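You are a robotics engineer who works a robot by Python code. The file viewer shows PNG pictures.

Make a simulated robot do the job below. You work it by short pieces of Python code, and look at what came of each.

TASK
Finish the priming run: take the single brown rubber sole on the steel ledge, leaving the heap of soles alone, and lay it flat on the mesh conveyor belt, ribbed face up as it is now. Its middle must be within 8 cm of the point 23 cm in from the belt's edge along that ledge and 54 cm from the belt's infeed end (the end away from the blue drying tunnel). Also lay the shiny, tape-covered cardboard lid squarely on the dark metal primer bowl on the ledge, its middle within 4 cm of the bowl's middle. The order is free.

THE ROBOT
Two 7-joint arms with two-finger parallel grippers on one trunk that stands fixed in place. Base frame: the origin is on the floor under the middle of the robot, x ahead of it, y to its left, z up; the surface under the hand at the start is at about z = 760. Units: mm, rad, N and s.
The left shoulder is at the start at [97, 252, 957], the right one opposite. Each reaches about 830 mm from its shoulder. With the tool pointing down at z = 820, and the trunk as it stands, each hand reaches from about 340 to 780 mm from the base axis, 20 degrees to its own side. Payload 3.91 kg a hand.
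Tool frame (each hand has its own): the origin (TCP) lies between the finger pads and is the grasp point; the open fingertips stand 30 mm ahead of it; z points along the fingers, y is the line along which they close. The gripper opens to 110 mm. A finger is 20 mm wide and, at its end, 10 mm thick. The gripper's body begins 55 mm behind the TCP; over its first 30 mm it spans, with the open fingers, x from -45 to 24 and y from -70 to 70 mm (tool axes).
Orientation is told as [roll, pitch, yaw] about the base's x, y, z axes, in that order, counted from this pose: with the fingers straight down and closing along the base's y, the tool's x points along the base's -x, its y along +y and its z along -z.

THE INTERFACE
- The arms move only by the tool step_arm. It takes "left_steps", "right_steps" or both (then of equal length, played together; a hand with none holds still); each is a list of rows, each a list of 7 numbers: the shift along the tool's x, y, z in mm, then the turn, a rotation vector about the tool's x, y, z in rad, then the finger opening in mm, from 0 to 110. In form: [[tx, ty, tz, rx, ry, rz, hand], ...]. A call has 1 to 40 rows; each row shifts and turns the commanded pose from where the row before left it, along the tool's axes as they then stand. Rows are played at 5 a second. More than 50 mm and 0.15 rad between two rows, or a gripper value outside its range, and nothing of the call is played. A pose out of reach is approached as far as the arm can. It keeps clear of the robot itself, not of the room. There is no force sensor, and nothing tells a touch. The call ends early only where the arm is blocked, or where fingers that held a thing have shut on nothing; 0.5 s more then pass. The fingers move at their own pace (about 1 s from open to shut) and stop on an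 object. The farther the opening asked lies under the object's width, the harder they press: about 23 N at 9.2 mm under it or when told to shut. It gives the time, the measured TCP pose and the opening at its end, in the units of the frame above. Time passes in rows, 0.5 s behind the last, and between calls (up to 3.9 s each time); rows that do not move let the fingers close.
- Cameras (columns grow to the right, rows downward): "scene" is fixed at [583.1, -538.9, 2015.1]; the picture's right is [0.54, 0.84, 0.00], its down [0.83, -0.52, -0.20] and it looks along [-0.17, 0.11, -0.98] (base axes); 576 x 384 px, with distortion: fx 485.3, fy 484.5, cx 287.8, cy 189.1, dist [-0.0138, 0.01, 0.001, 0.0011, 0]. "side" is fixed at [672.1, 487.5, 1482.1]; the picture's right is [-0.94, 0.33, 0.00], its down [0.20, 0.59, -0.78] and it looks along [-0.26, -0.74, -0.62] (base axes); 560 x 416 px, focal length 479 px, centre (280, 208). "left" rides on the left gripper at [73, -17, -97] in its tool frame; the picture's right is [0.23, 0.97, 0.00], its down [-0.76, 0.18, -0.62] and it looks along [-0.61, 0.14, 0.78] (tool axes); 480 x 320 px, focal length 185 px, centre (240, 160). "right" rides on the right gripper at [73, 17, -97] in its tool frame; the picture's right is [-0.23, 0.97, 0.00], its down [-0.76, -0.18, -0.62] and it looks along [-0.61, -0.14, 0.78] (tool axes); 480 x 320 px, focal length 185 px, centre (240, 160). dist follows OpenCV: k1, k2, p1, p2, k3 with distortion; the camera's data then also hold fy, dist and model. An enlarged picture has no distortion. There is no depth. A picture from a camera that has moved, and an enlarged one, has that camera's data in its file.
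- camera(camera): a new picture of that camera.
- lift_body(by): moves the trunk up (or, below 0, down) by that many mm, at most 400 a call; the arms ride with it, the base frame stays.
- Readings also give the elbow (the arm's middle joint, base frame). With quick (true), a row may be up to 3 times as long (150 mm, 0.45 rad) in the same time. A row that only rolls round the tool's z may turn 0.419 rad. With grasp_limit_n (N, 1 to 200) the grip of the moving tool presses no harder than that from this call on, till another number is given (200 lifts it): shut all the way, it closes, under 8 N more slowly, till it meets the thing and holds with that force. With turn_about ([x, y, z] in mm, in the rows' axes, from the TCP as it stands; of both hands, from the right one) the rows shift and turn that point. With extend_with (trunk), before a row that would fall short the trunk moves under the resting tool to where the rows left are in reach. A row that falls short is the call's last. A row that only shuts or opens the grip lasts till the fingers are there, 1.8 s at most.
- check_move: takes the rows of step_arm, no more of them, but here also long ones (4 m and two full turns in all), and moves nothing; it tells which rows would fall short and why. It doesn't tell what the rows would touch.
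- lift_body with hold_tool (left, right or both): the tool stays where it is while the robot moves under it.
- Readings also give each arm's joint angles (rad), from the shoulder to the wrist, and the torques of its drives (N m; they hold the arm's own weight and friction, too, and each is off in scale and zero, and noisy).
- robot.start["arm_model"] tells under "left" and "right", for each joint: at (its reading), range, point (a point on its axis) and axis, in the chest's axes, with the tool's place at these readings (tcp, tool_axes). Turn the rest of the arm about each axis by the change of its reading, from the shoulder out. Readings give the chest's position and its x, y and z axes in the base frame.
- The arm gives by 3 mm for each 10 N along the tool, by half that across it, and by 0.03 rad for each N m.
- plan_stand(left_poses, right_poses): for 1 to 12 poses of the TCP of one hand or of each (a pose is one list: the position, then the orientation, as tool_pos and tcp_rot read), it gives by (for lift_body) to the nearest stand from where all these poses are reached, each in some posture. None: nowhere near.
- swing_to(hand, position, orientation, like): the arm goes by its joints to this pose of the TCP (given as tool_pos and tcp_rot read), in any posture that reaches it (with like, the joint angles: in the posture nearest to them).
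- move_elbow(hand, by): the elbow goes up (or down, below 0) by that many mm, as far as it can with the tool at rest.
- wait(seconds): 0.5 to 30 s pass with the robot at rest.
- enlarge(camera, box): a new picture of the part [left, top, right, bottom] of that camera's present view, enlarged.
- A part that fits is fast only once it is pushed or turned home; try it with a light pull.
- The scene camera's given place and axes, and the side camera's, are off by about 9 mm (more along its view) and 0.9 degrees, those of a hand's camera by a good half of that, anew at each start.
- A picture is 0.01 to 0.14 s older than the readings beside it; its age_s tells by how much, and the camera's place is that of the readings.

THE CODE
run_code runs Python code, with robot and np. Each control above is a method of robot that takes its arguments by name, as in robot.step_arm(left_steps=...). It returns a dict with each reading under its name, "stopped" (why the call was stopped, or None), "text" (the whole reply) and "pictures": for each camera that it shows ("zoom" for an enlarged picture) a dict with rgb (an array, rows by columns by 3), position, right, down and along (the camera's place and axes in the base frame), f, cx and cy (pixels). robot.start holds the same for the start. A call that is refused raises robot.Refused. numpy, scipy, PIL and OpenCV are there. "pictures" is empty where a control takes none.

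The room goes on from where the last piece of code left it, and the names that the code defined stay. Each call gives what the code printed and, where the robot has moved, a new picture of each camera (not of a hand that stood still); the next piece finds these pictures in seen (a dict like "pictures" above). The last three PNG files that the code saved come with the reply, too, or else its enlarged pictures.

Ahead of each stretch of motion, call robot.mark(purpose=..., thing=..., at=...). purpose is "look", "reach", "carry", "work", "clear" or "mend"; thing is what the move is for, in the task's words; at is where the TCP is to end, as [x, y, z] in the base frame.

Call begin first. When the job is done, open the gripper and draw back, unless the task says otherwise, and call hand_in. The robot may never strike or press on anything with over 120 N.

Request:
begin()

```text
The code runs in /workdir/runs/start0.
time_s: 0.0
left_tool_pos: [430.3, -39.5, 1065.9]
left_tcp_rot: [-0.001, 0.001, -0.001]
left_finger_gap: 110.1
left_joint angles: [2.695, 0.019, -1.19, 1.361, -1.157, 2.011, -1.614]
left_joint torques: [22.44, 4.18, 6.7, -2.96, 0.06, -0.04, -0.09]
left_elbow: [393.8, 232.4, 1115.4]
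right_tool_pos: [398.1, -445.4, 1041.4]
right_tcp_rot: [0.001, 0.0, -0.001]
right_finger_gap: 110.1
right_joint angles: [0.689, 2.087, 0.414, 1.775, 2.189, -1.836, 0.394]
right_joint torques: [6.58, 12.81, 6.48, -3.84, -0.29, -0.06, 0.0]
right_elbow: [119.9, -535.8, 1133.0]
trunk travel left (down, up): [-216.0, 298.0]
chest position: [80.1, 0.0, 969.3]
chest axes: [[0.7875, 0.0002, -0.6163], [-0.0002, 1.0, 0.0], [0.6163, 0.0001, 0.7875]]
at 0 s; pictures: scene, right, left, side
```

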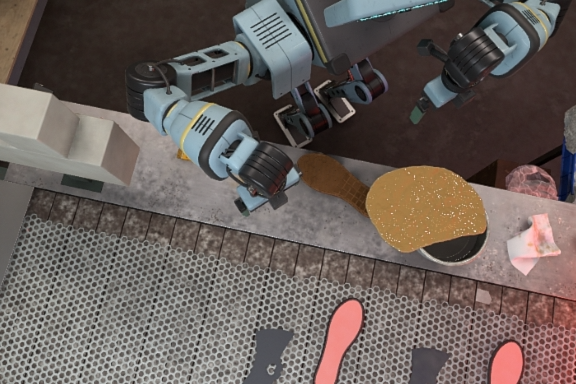

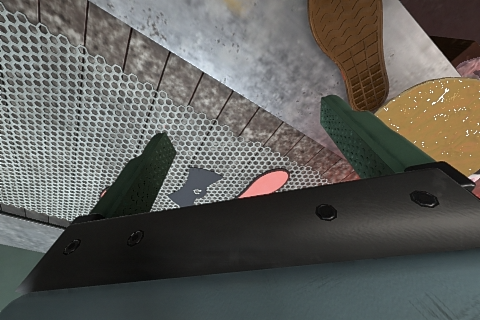

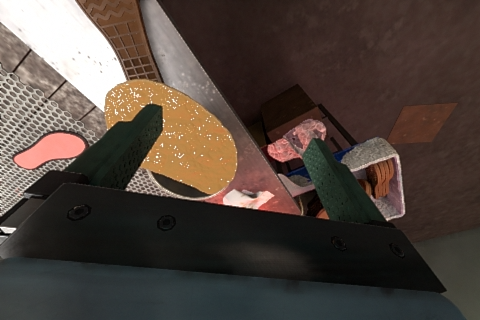

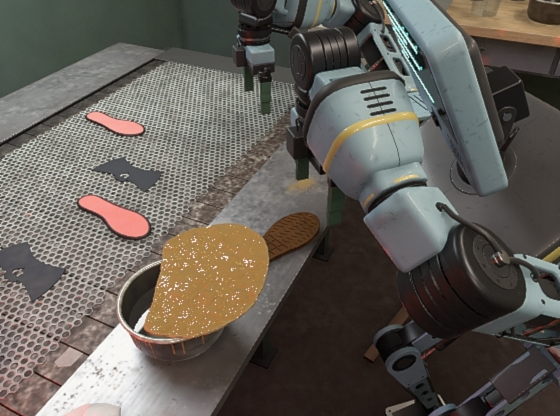

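```python
from PIL import Image
import cv2
print(robot.start.keys())
for k,p in robot.start['pictures'].items():
    print(k,{a:b for a,b in p.items() if a!='rgb'})
print(robot.start['arm_model'])
def save(p,name,s=1):
    im=Image.fromarray(p['rgb'])
    if s!=1: im=im.resize((int(im.width*s),int(im.height*s)),Image.LANCZOS)
    im.save(name)
S=robot.start['pictures']
save(S['scene'],'scene.png',2.5)
save(S['side'],'side.png',2.5)
z=robot.enlarge(camera='scene',box=[280,130,520,290])
print({a:b for a,b in z['pictures']['zoom'].items() if a!='rgb'}, z['pictures']['zoom']['rgb'].shape)
save(z['pictures']['zoom'],'z1.png')
```

```text
dict_keys(['stopped', 'text', 'time_s', 'left_tool_pos', 'left_tcp_rot', 'left_finger_gap', 'left_joint angles', 'left_joint torques', 'left_elbow', 'right_tool_pos', 'right_tcp_rot', 'right_finger_gap', 'right_joint angles', 'right_joint torques', 'right_elbow', 'trunk travel left (down, up)', 'chest position', 'chest axes', 'pictures', 'arm_model'])
scene {'position': array([ 583.1, -538.9, 2015.1]), 'right': array([0.536 , 0.8442, 0.    ]), 'down': array([ 0.8267, -0.5249, -0.2023]), 'along': array([-0.1708,  0.1084, -0.9793]), 'f': 485.3, 'cx': 287.8, 'cy': 189.1, 'fy': 484.5, 'dist': array([-0.0138,  0.01  ,  0.001 ,  0.0011,  0.    ]), 'model': 'radial', 'age_s': 0.082}
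right {'position': array([ 326.3, -428.5, 1138.4]), 'right': array([ 2.254e-01,  9.743e-01, -7.000e-04]), 'down': array([ 0.7613, -0.1756,  0.6241]), 'along': array([ 0.608 , -0.1412, -0.7813]), 'f': 184.6, 'cx': 240.0, 'cy': 160.0, 'age_s': 0.084}
left {'position': array([ 356.7,  -58.7, 1163.5]), 'right': array([-0.2264,  0.974 , -0.001 ]), 'down': array([0.7608, 0.1775, 0.6243]), 'along': array([ 0.6082,  0.1406, -0.7812]), 'f': 184.6, 'cx': 240.0, 'cy': 160.0, 'age_s': 0.078}
side {'position': array([ 672.1,  487.5, 1482.1]), 'right': array([-0.9444,  0.3287,  0.    ]), 'down': array([ 0.2041,  0.5863, -0.784 ]), 'along': array([-0.2577, -0.7404, -0.6208]), 'f': 479.0, 'cx': 280.0, 'cy': 208.0, 'age_s': 0.096}
{'left': {'at': [2.69514, 0.01885, -1.18997, 1.36223, -1.15733, 2.00992, -1.6146], 'range': [[-1.15192, 2.96706], [-0.40143, 2.56563], [-2.56563, 2.56563], [0.03491, 2.51327], [-2.86234, 2.86234], [-2.00713, 2.00713], [-3.00197, 3.00197]], 'point': [[20.0, 182.0, 0.0], [20.0, 252.0, 0.0], [63.1, 253.9, 90.0], [153.8, 230.4, 305.4], [145.8, 147.9, 366.1], [97.5, -41.0, 441.1], [131.5, -41.0, 397.8]], 'axis': [[0.0, -1.0, 0.0], [-0.902, 0.0, 0.4318], [-0.4317, -0.0188, -0.9018], [0.8404, -0.3716, -0.3946], [0.2312, 0.9042, -0.3592], [0.7866, 0.0436, 0.616], [-0.6166, 0.0002, 0.7873]], 'slides': [False, False, False, False, False, False, False], 'tcp': [214.7, -41.1, 291.5], 'tool_axes': [[-0.7873, 0.0002, -0.6166], [0.0002, 1.0, 0.0], [0.6166, -0.0002, -0.7873]]}, 'right': {'at': [0.68888, 2.08829, 0.41347, 1.77517, 2.18952, -1.83696, 0.3941], 'range': [[-1.15192, 2.96706], [-0.40143, 2.56563], [-2.56563, 2.56563], [0.03491, 2.51327], [-2.86234, 2.86234], [-2.00713, 2.00713], [-3.00197, 3.00197]], 'point': [[20.0, -182.0, 0.0], [20.0, -252.0, 0.0], [-11.4, -338.8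, 38.1], [-70.1, -535.3, 152.6], [-23.4, -523.1, 243.4], [89.1, -445.6, 401.4], [123.0, -445.6, 358.1]], 'axis': [[0.0, -1.0, 0.0], [-0.7719, 0.0, -0.6357], [-0.3145, -0.8691, 0.3819], [-0.816, 0.453, 0.359], [0.5387, 0.371, 0.7564], [0.3026, -0.9231, 0.2372], [0.6169, 0.0, -0.787]], 'slides': [False, False, False, False, False, False, False], 'tcp': [206.3, -445.6, 251.9], 'tool_axes': [[-0.787, -0.0006, -0.6169], [-0.0005, 1.0, -0.0003], [0.6169, 0.0, -0.787]]}}
{'position': array([ 583.1, -538.9, 2015.1]), 'right': array([0.536 , 0.8442, 0.    ]), 'down': array([ 0.8267, -0.5249, -0.2023]), 'along': array([-0.1708,  0.1084, -0.9793]), 'f': 1160.7, 'cx': 19.2, 'cy': 142.1, 'age_s': 0.082} (384, 576, 3)
at 0 s; pictures: scene.png, side.png, z1.png
```

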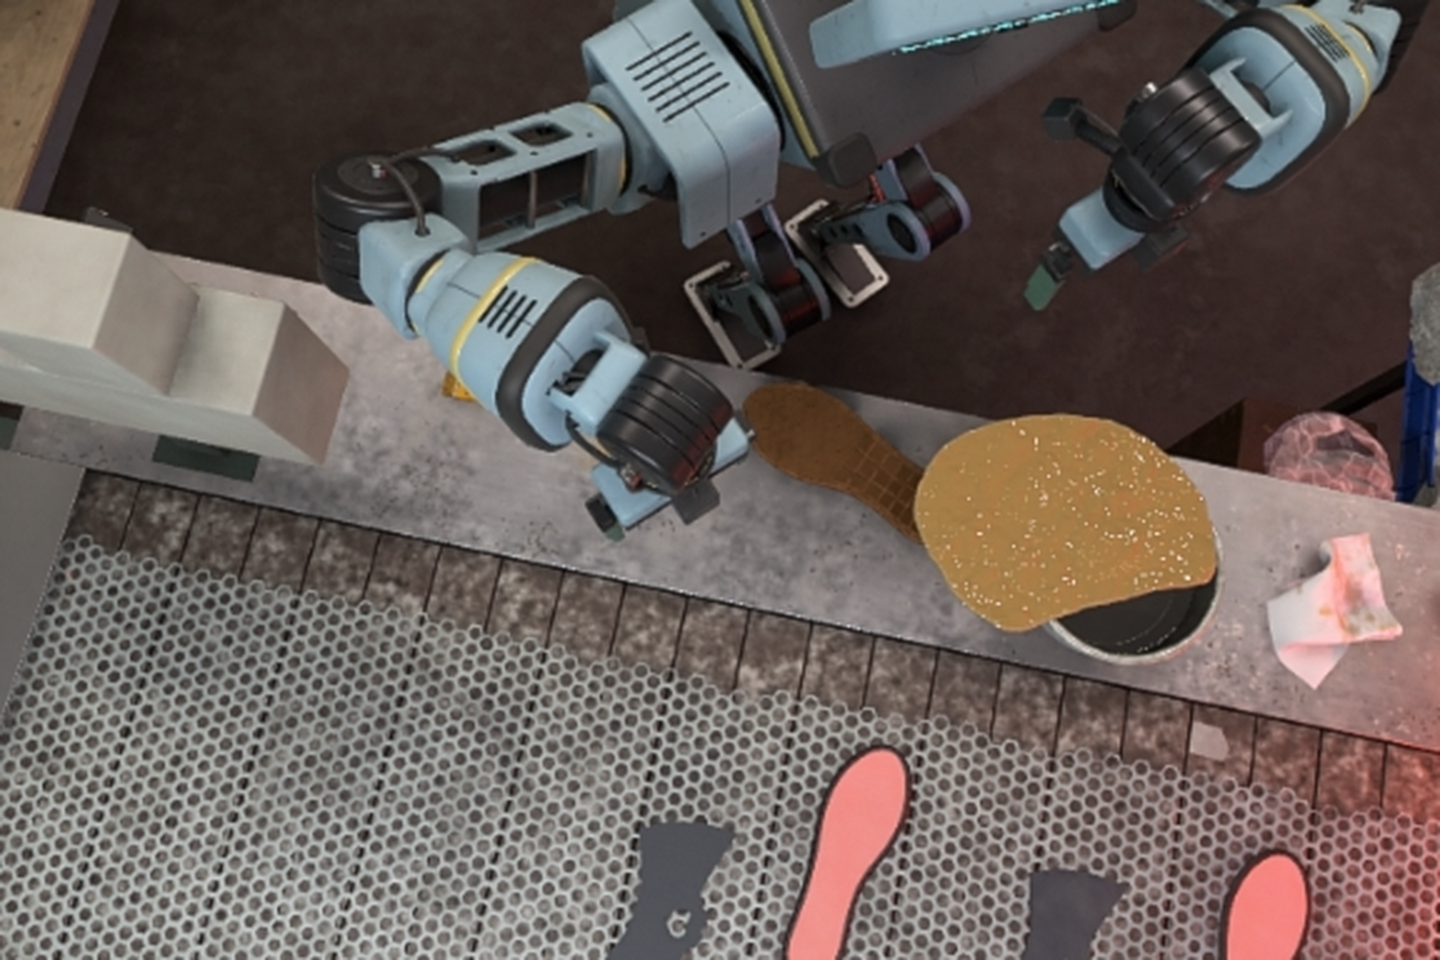

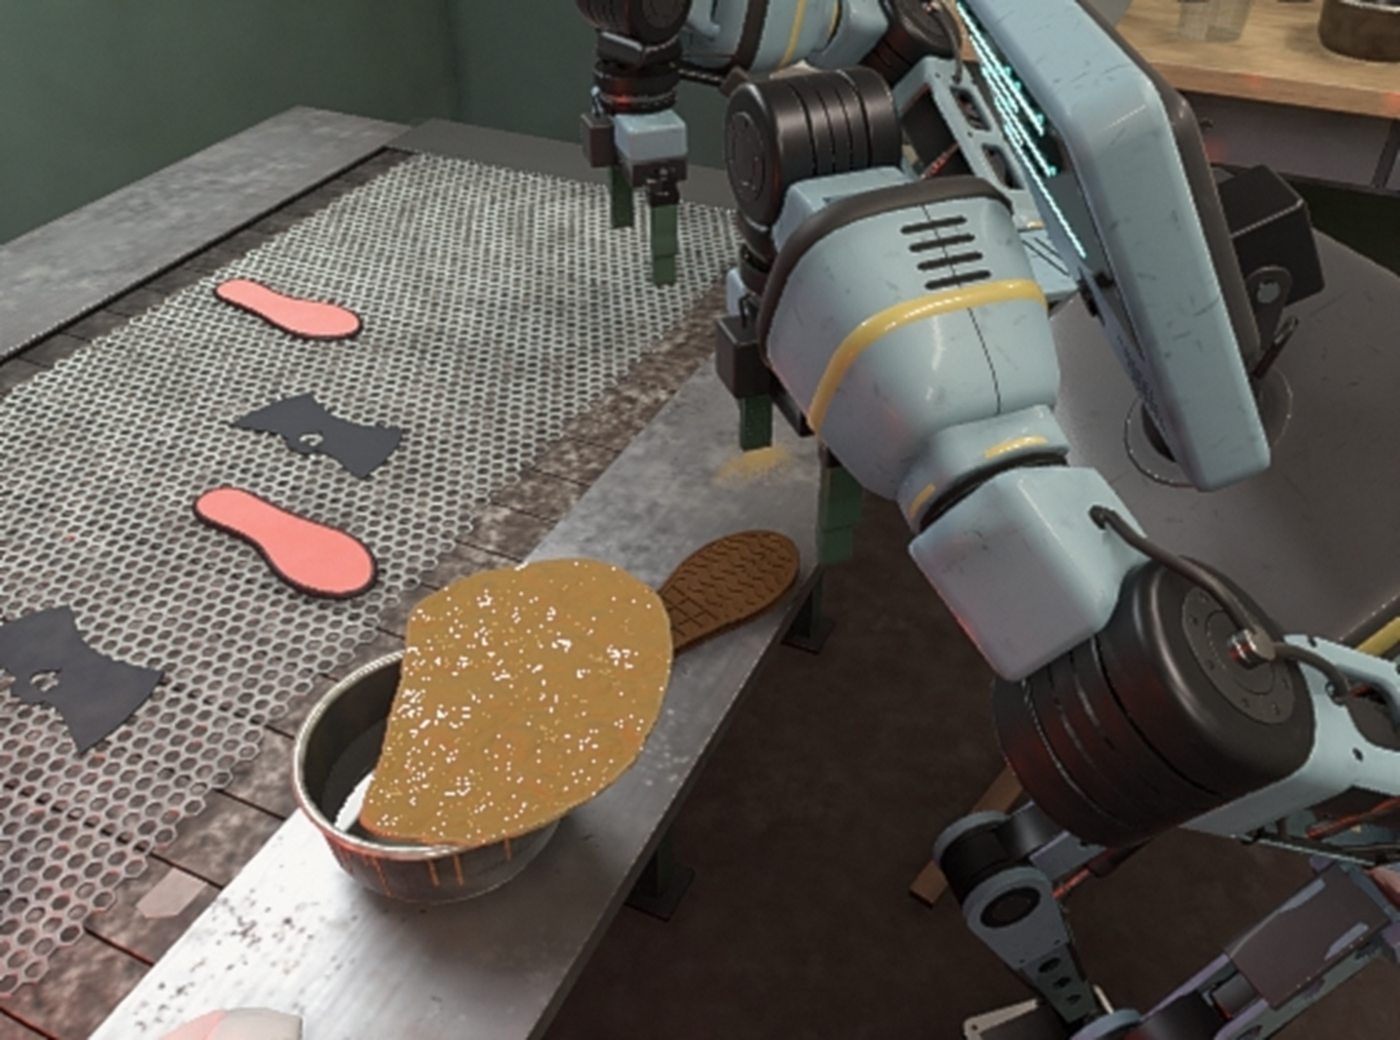

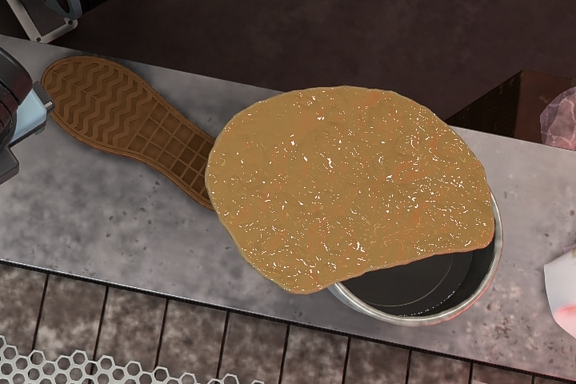

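```python
def zoom(cam,box,name=None,s=2):
    z=robot.enlarge(camera=cam,box=box)['pictures']['zoom']
    if name: save(z,name,s)
    return z
def ray(p,u,v):
    fy=p.get('fy',p['f'])
    if 'dist' in p and p['dist'] is not None:
        K=np.array([[p['f'],0,p['cx']],[0,fy,p['cy']],[0,0,1.]])
        x,y=cv2.undistortPoints(np.array([[[u,v]]],float),K,np.array(p['dist'],float))[0,0]
    else:
        x=(u-p['cx'])/p['f'];y=(v-p['cy'])/fy
    d=x*np.array(p['right'])+y*np.array(p['down'])+np.array(p['along'])
    return np.array(p['position'],float),d/np.linalg.norm(d)
def onz(p,u,v,z):
    o,d=ray(p,u,v);return o+d*(z-o[2])/d[2]
def proj(p,P):
    q=np.array(P,float)-p['position']
    x=q@p['right']/(q@p['along']);y=q@p['down']/(q@p['along'])
    if 'dist' in p and p['dist'] is not None:
        k1,k2,p1,p2,k3=p['dist'];r=x*x+y*y
        f=1+k1*r+k2*r*r+k3*r**3
        x,y=x*f+2*p1*x*y+p2*(r+2*x*x),y*f+p1*(r+2*y*y)+2*p2*x*y
    return np.array([p['cx']+p['f']*x,p['cy']+p.get('fy',p['f'])*y])
def tri(*obs):
    A=np.zeros((3,3));b=np.zeros(3);R=[]
    for p,u,v in obs:
        o,d=ray(p,u,v);M=np.eye(3)-np.outer(d,d);A+=M;b+=M@o;R.append((o,M))
    P=np.linalg.solve(A,b)
    return P.round(1),[round(float(np.linalg.norm(M@(P-o))),1) for o,M in R]
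np.set_printoptions(suppress=True,precision=3)
zs=zoom('side',[100,190,340,370],'zs.png')
zl=zoom('left',[60,0,330,220],'zl.png')
zr=zoom('right',[260,0,480,200],'zr.png')
for q in (zs,zl,zr): print(q['rgb'].shape,q['f'],q['cx'],q['cy'])
```

```text
(416, 560, 3) 1107.1 418.7 41.6
(320, 480, 3) 268.5 305.5 232.7
(320, 480, 3) 295.3 96.0 256.0
at 0 s; pictures: zs.png, zl.png, zr.png
```

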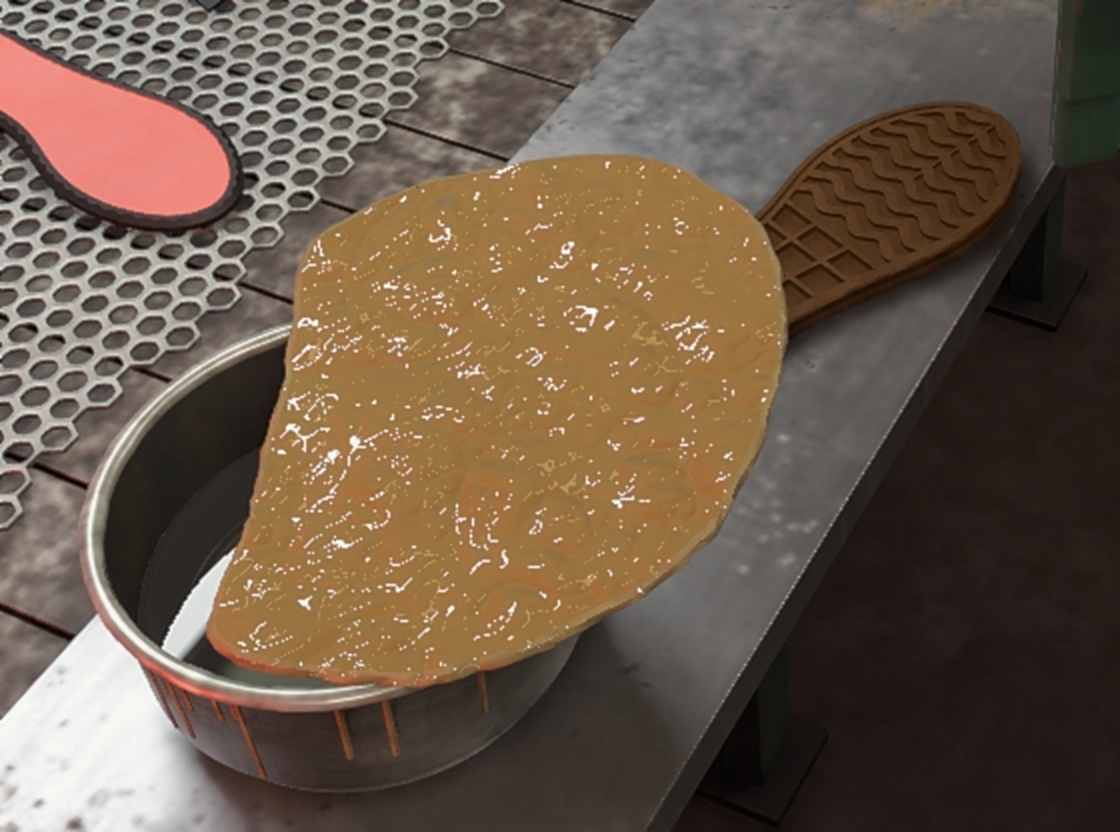

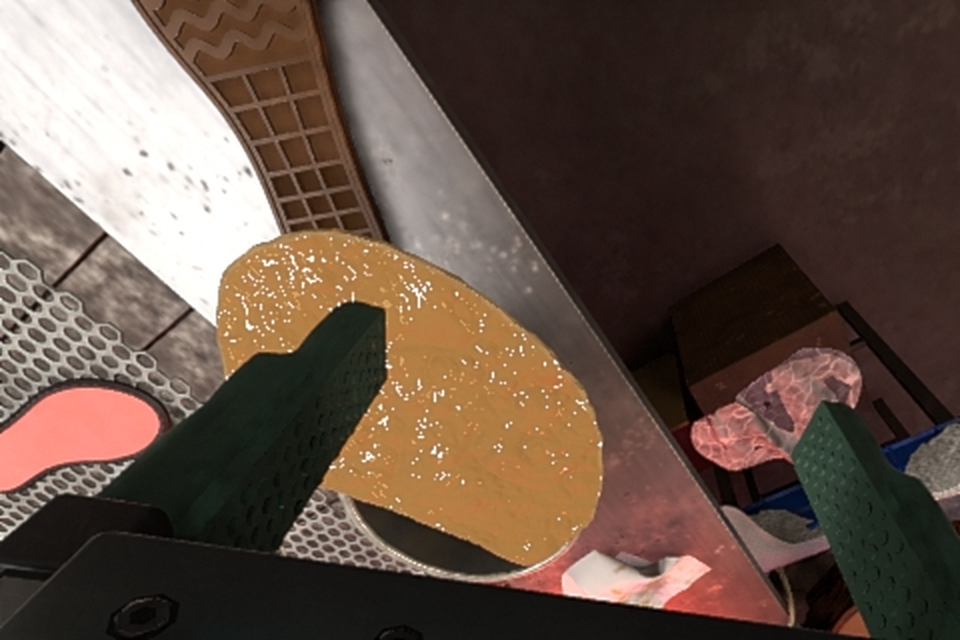

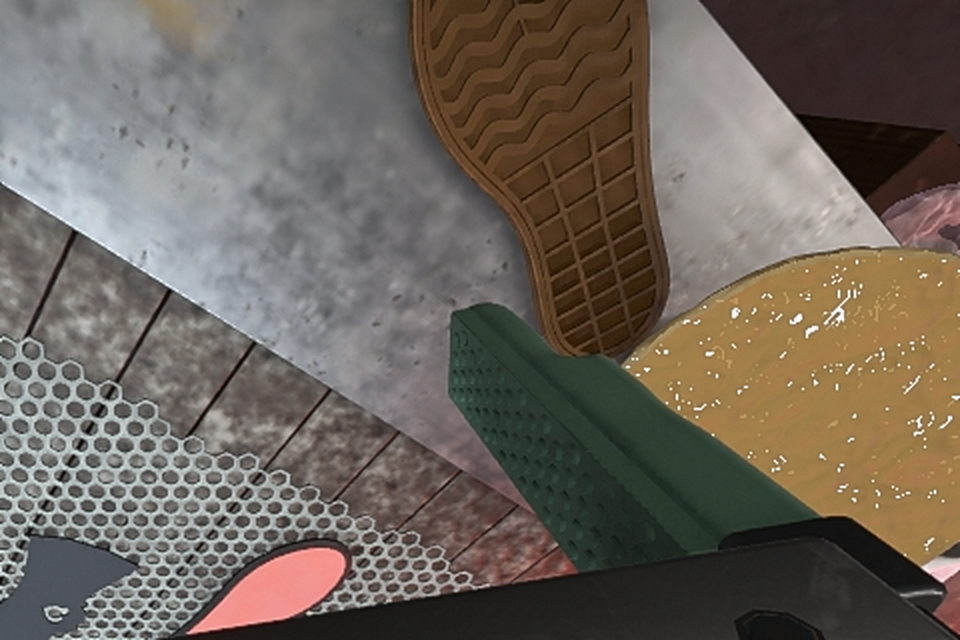

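```python
zc=zoom('scene',[280,130,520,290],'zc.png')
zc2=zoom('scene',[285,140,385,220],'zc2.png')
zs2=zoom('side',[240,195,340,275],'zs2.png')
print(tri((zc,2*488,2*246),(zs,208/2,635/2)) if 0 else '')
print('lid corner A',tri((zc,488,246),(zs,210/2,637/2),(zl,528/2,566/2)))
print('lid corner B',tri((zc,299,293),(zs,318/2,238/2)))
print('sole toe',tri((zc,42,77),(zs,1000/2,115/2)))
```

```text
lid corner A (array([724.6, -54.8, 842.2]), [10.2, 5.6, 10.6])
lid corner B (array([ 655.7, -253.4,  838. ]), [4.5, 4.5])
sole toe (array([ 304.3, -334.6,  747.7]), [8.3, 8.3])
at 0 s; pictures: zc.png, zc2.png, zs2.png
```

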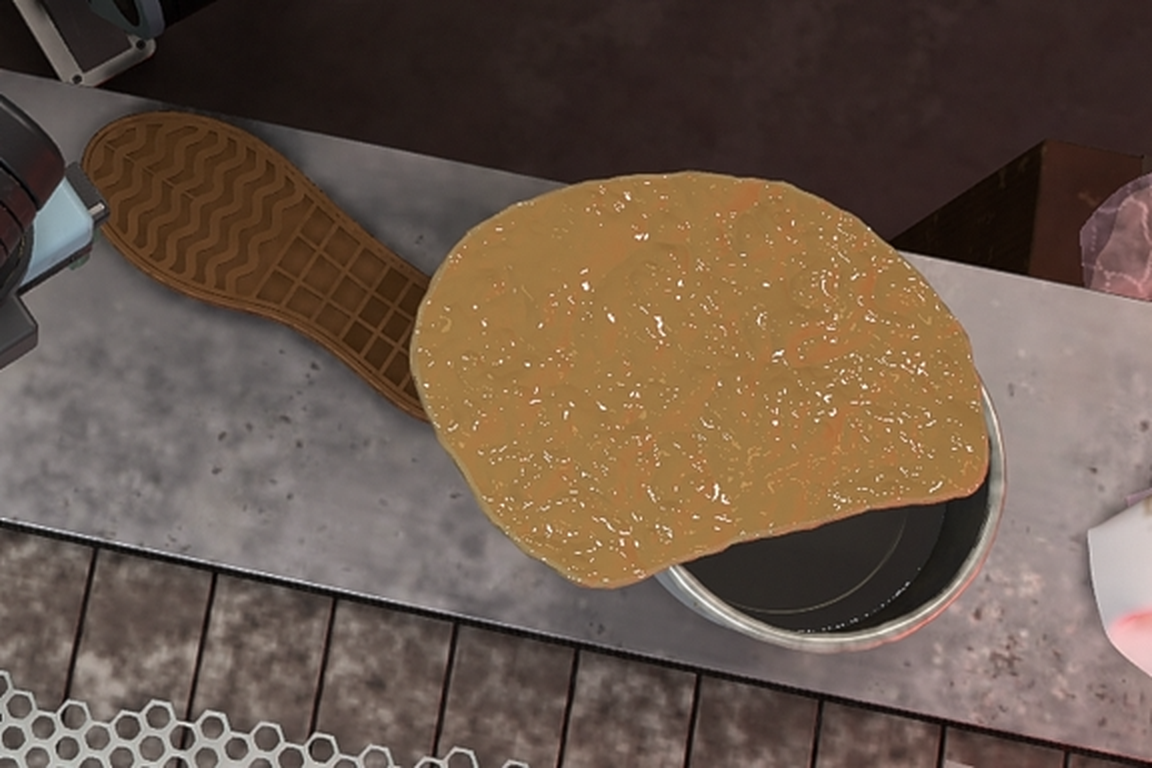

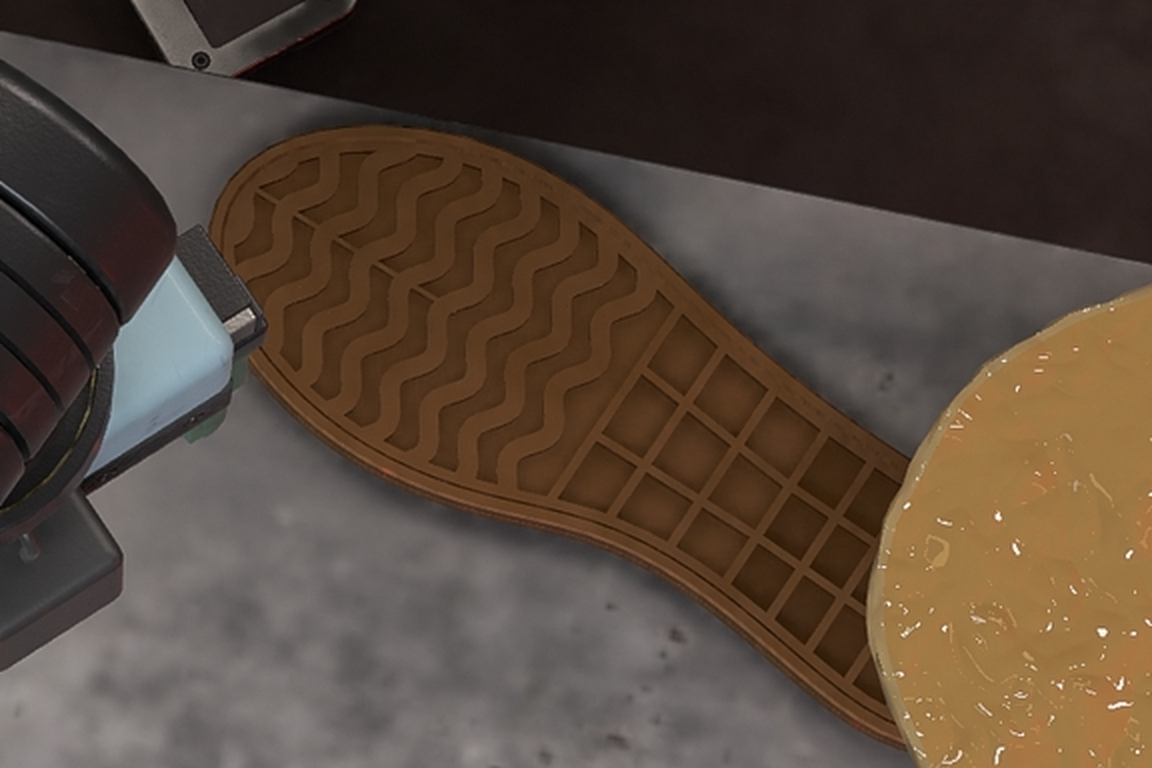

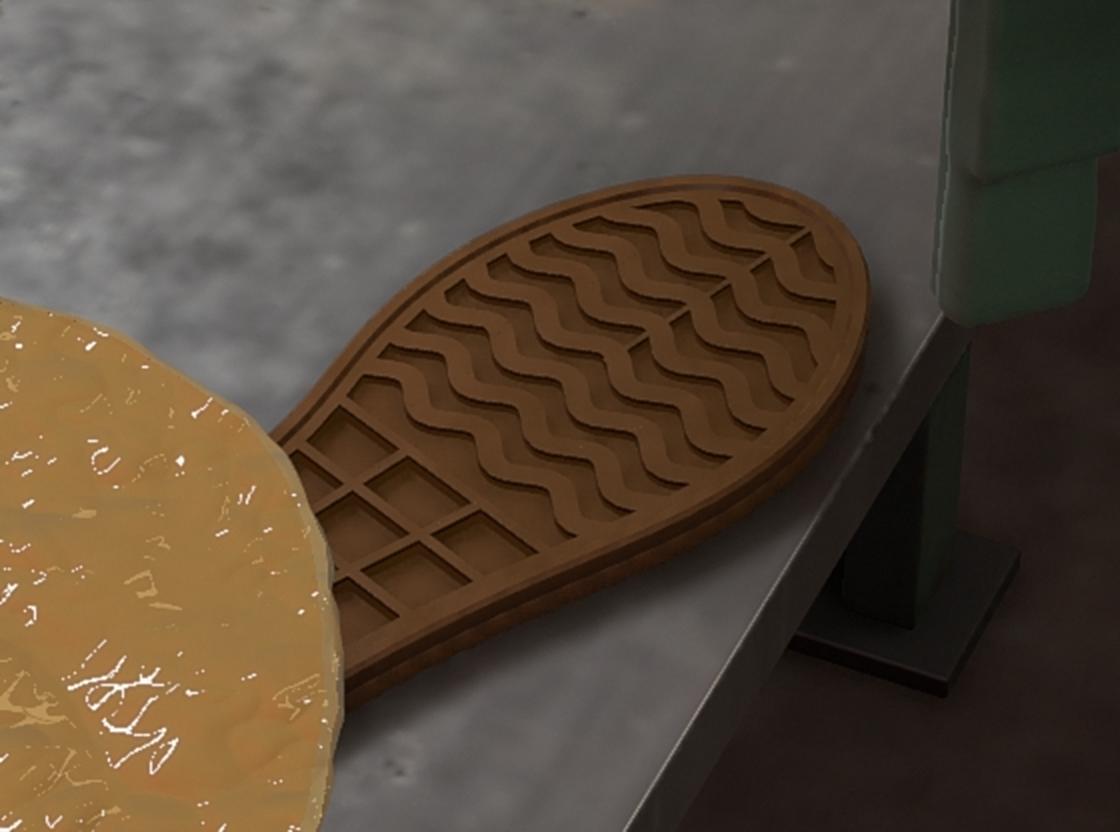

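```python
zl2=zoom('left',[70,0,205,90],'zl2.png')
zr2=zoom('right',[280,20,430,120],'zr2.png')
zs3=zoom('side',[215,50,315,125],'zs3.png')
```

```text
at 0 s; pictures: zl2.png, zr2.png, zs3.png
```

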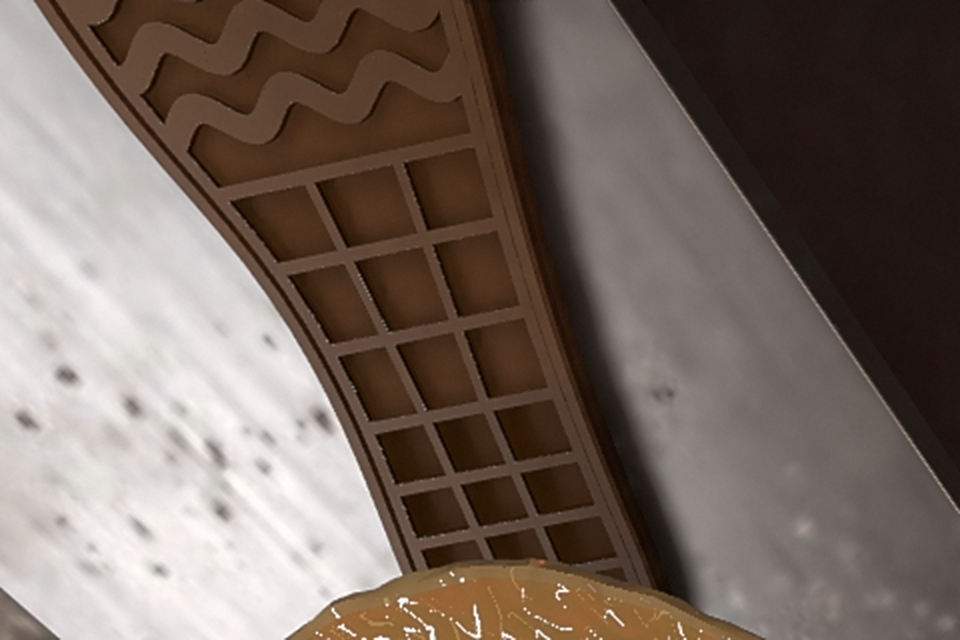

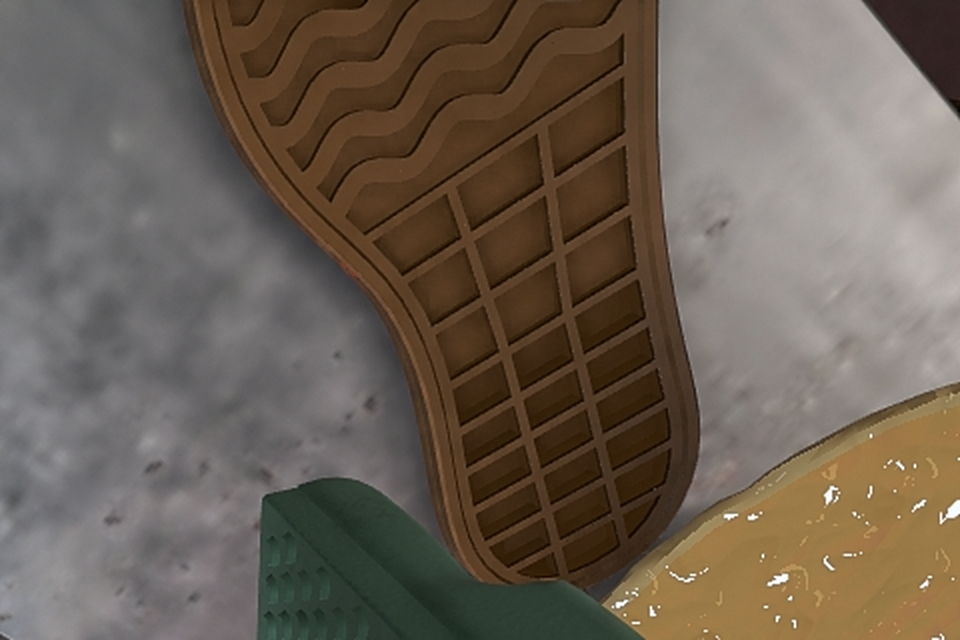

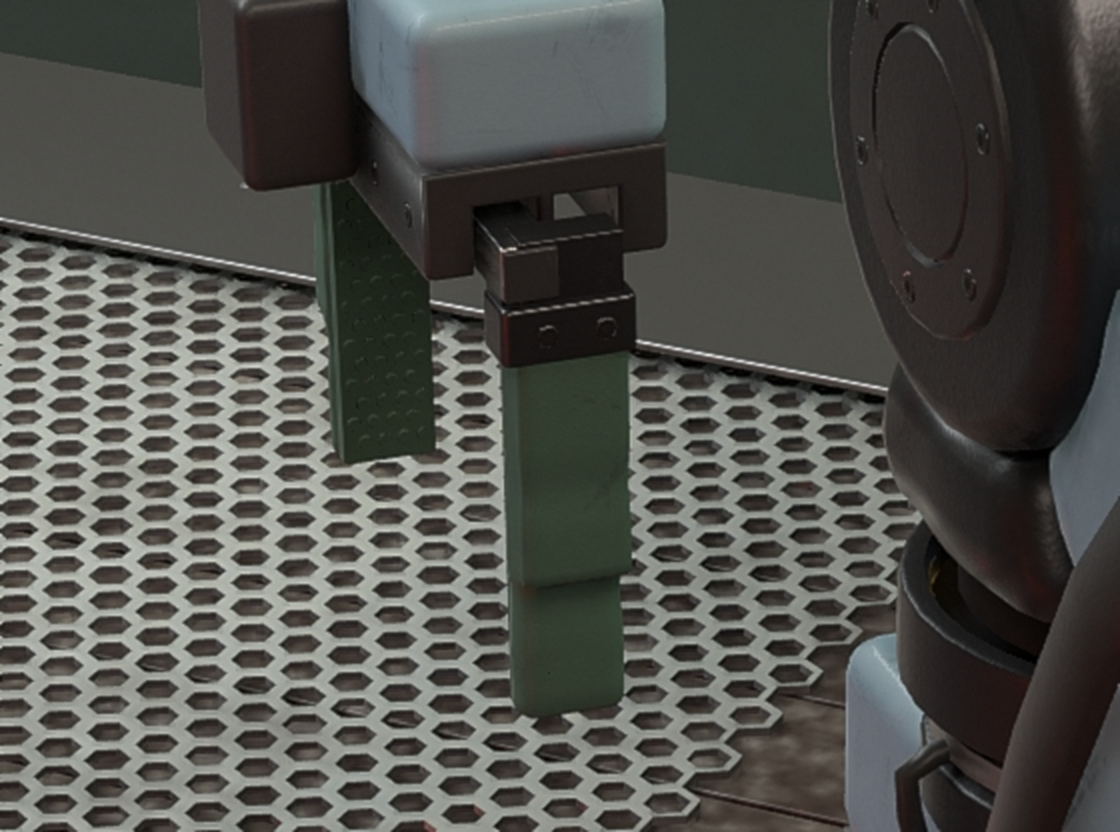

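```python
zs4=zoom('side',[265,150,375,232],'zs4.png')
zc3=zoom('scene',[390,70,480,130],'zc3.png')
zc4=zoom('scene',[220,160,310,220],'zc4.png')
```

```text
at 0 s; pictures: zs4.png, zc3.png, zc4.png
```

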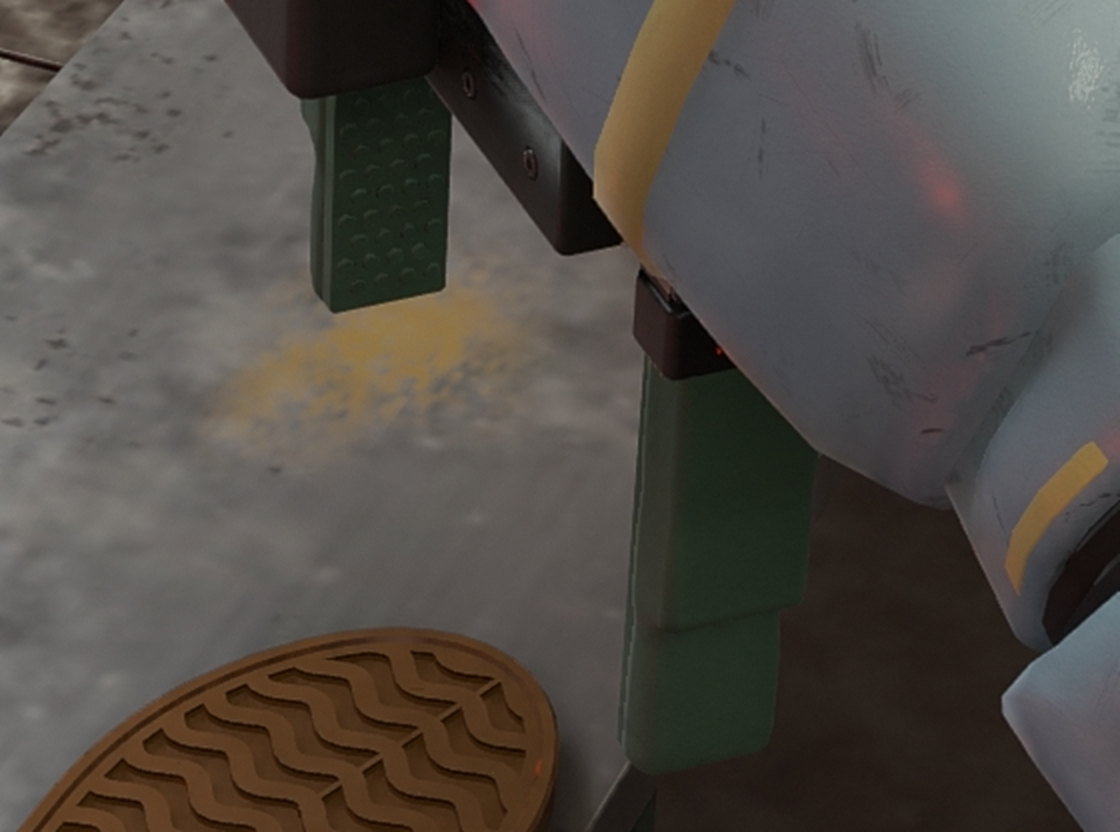

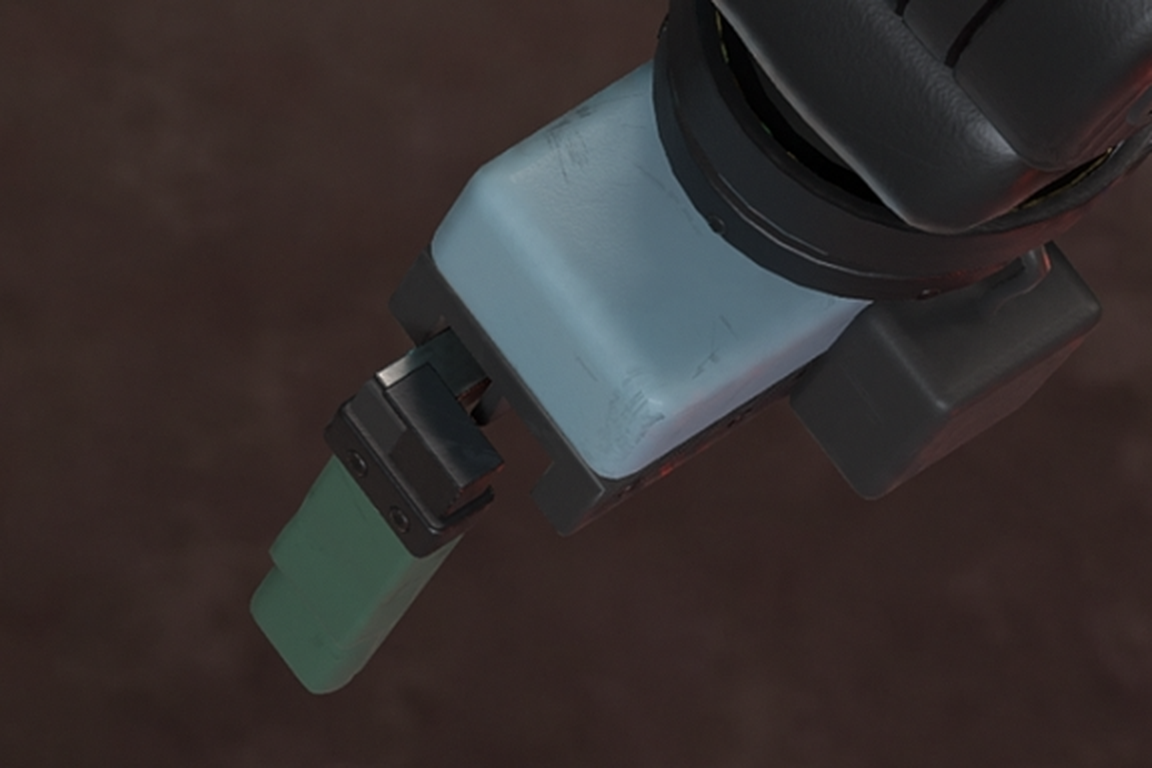

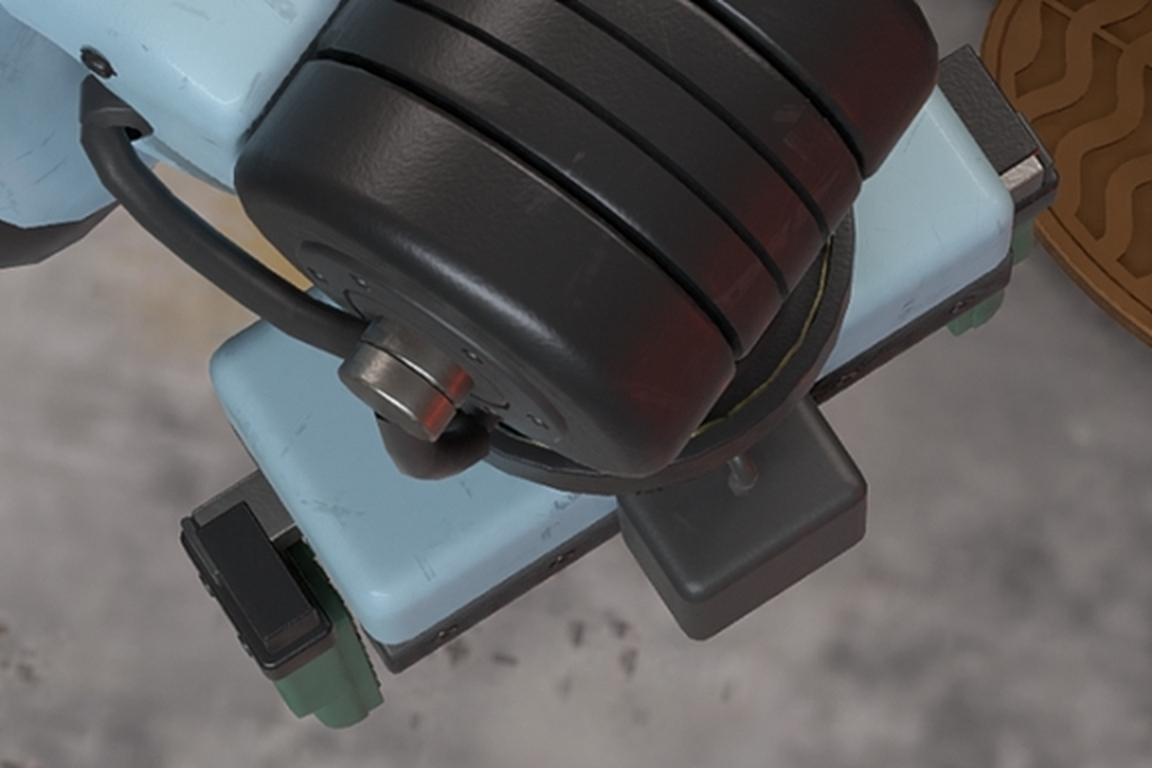

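```python
zc5=zoom('scene',[0,160,240,320],'zc5.png')
zc6=zoom('scene',[220,264,400,384],'zc6.png')
zs5=zoom('side',[60,140,220,260],'zs5.png')
```

```text
at 0 s; pictures: zc5.png, zc6.png, zs5.png
```

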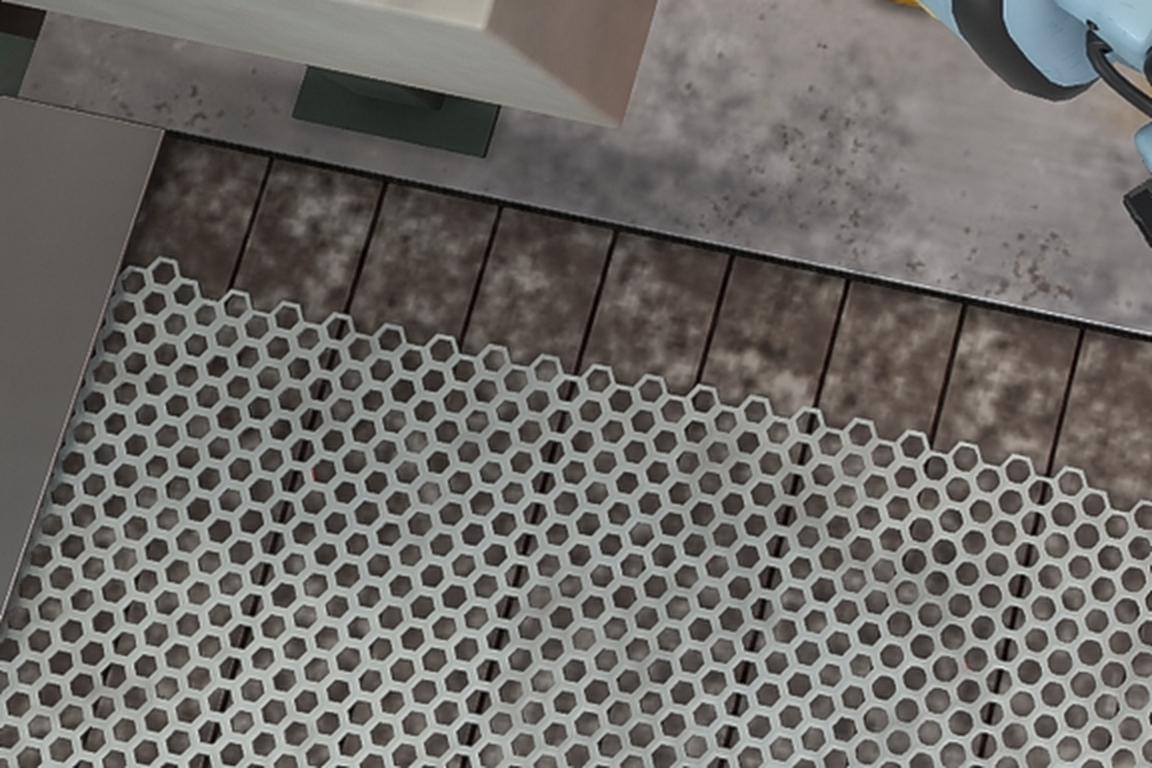

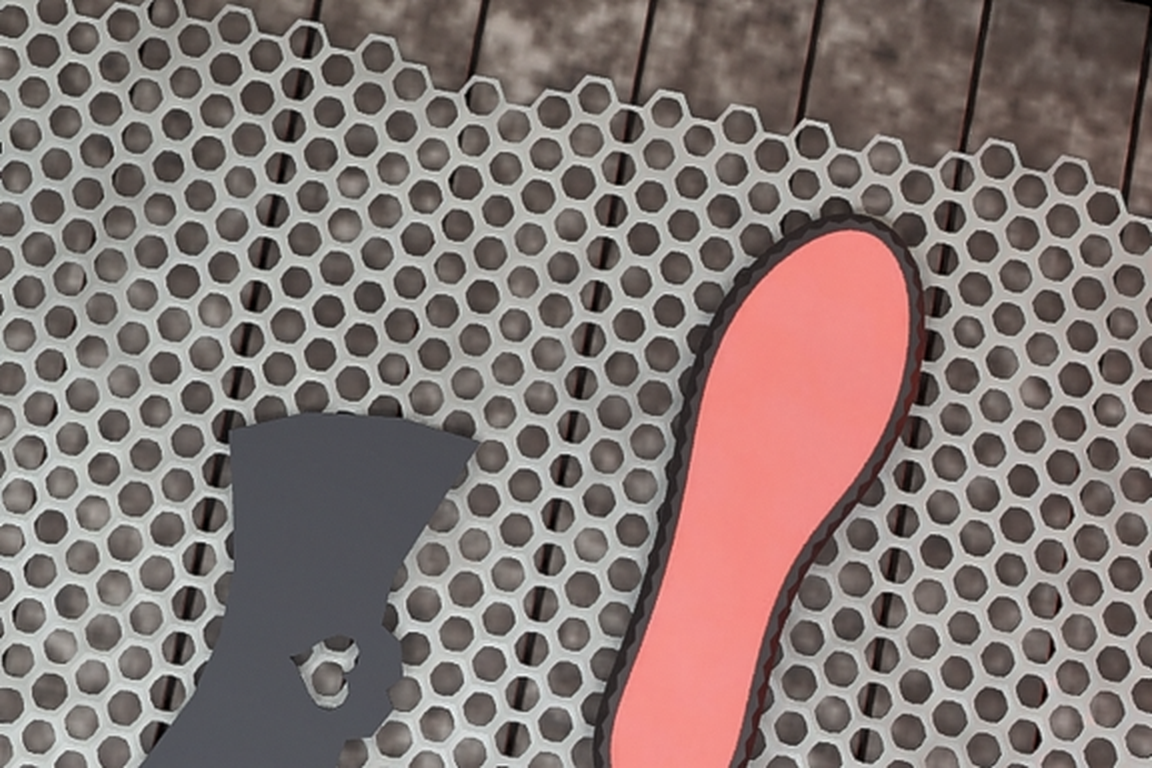

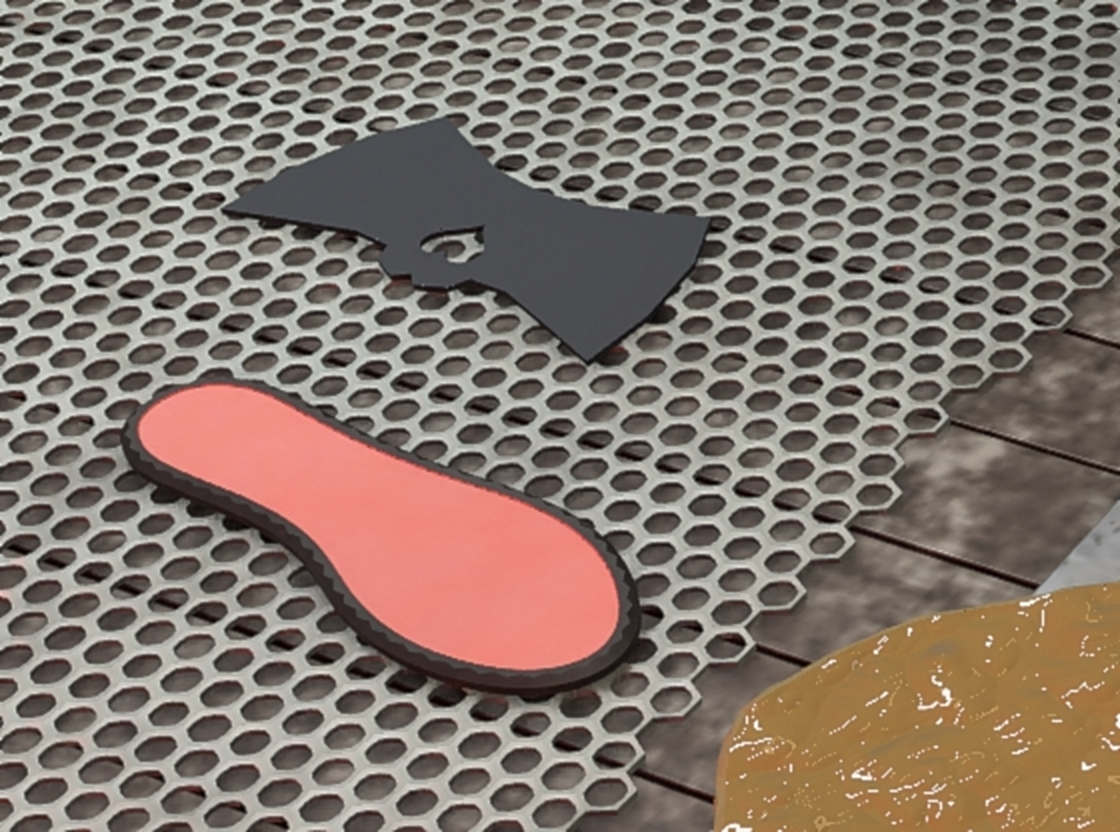

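```python
zr3=zoom('right',[140,110,290,210],'zr3.png')
zl3=zoom('left',[220,110,370,210],'zl3.png')
zs6=zoom('side',[70,20,310,200],'zs6.png')
```

```text
at 0 s; pictures: zr3.png, zl3.png, zs6.png
```

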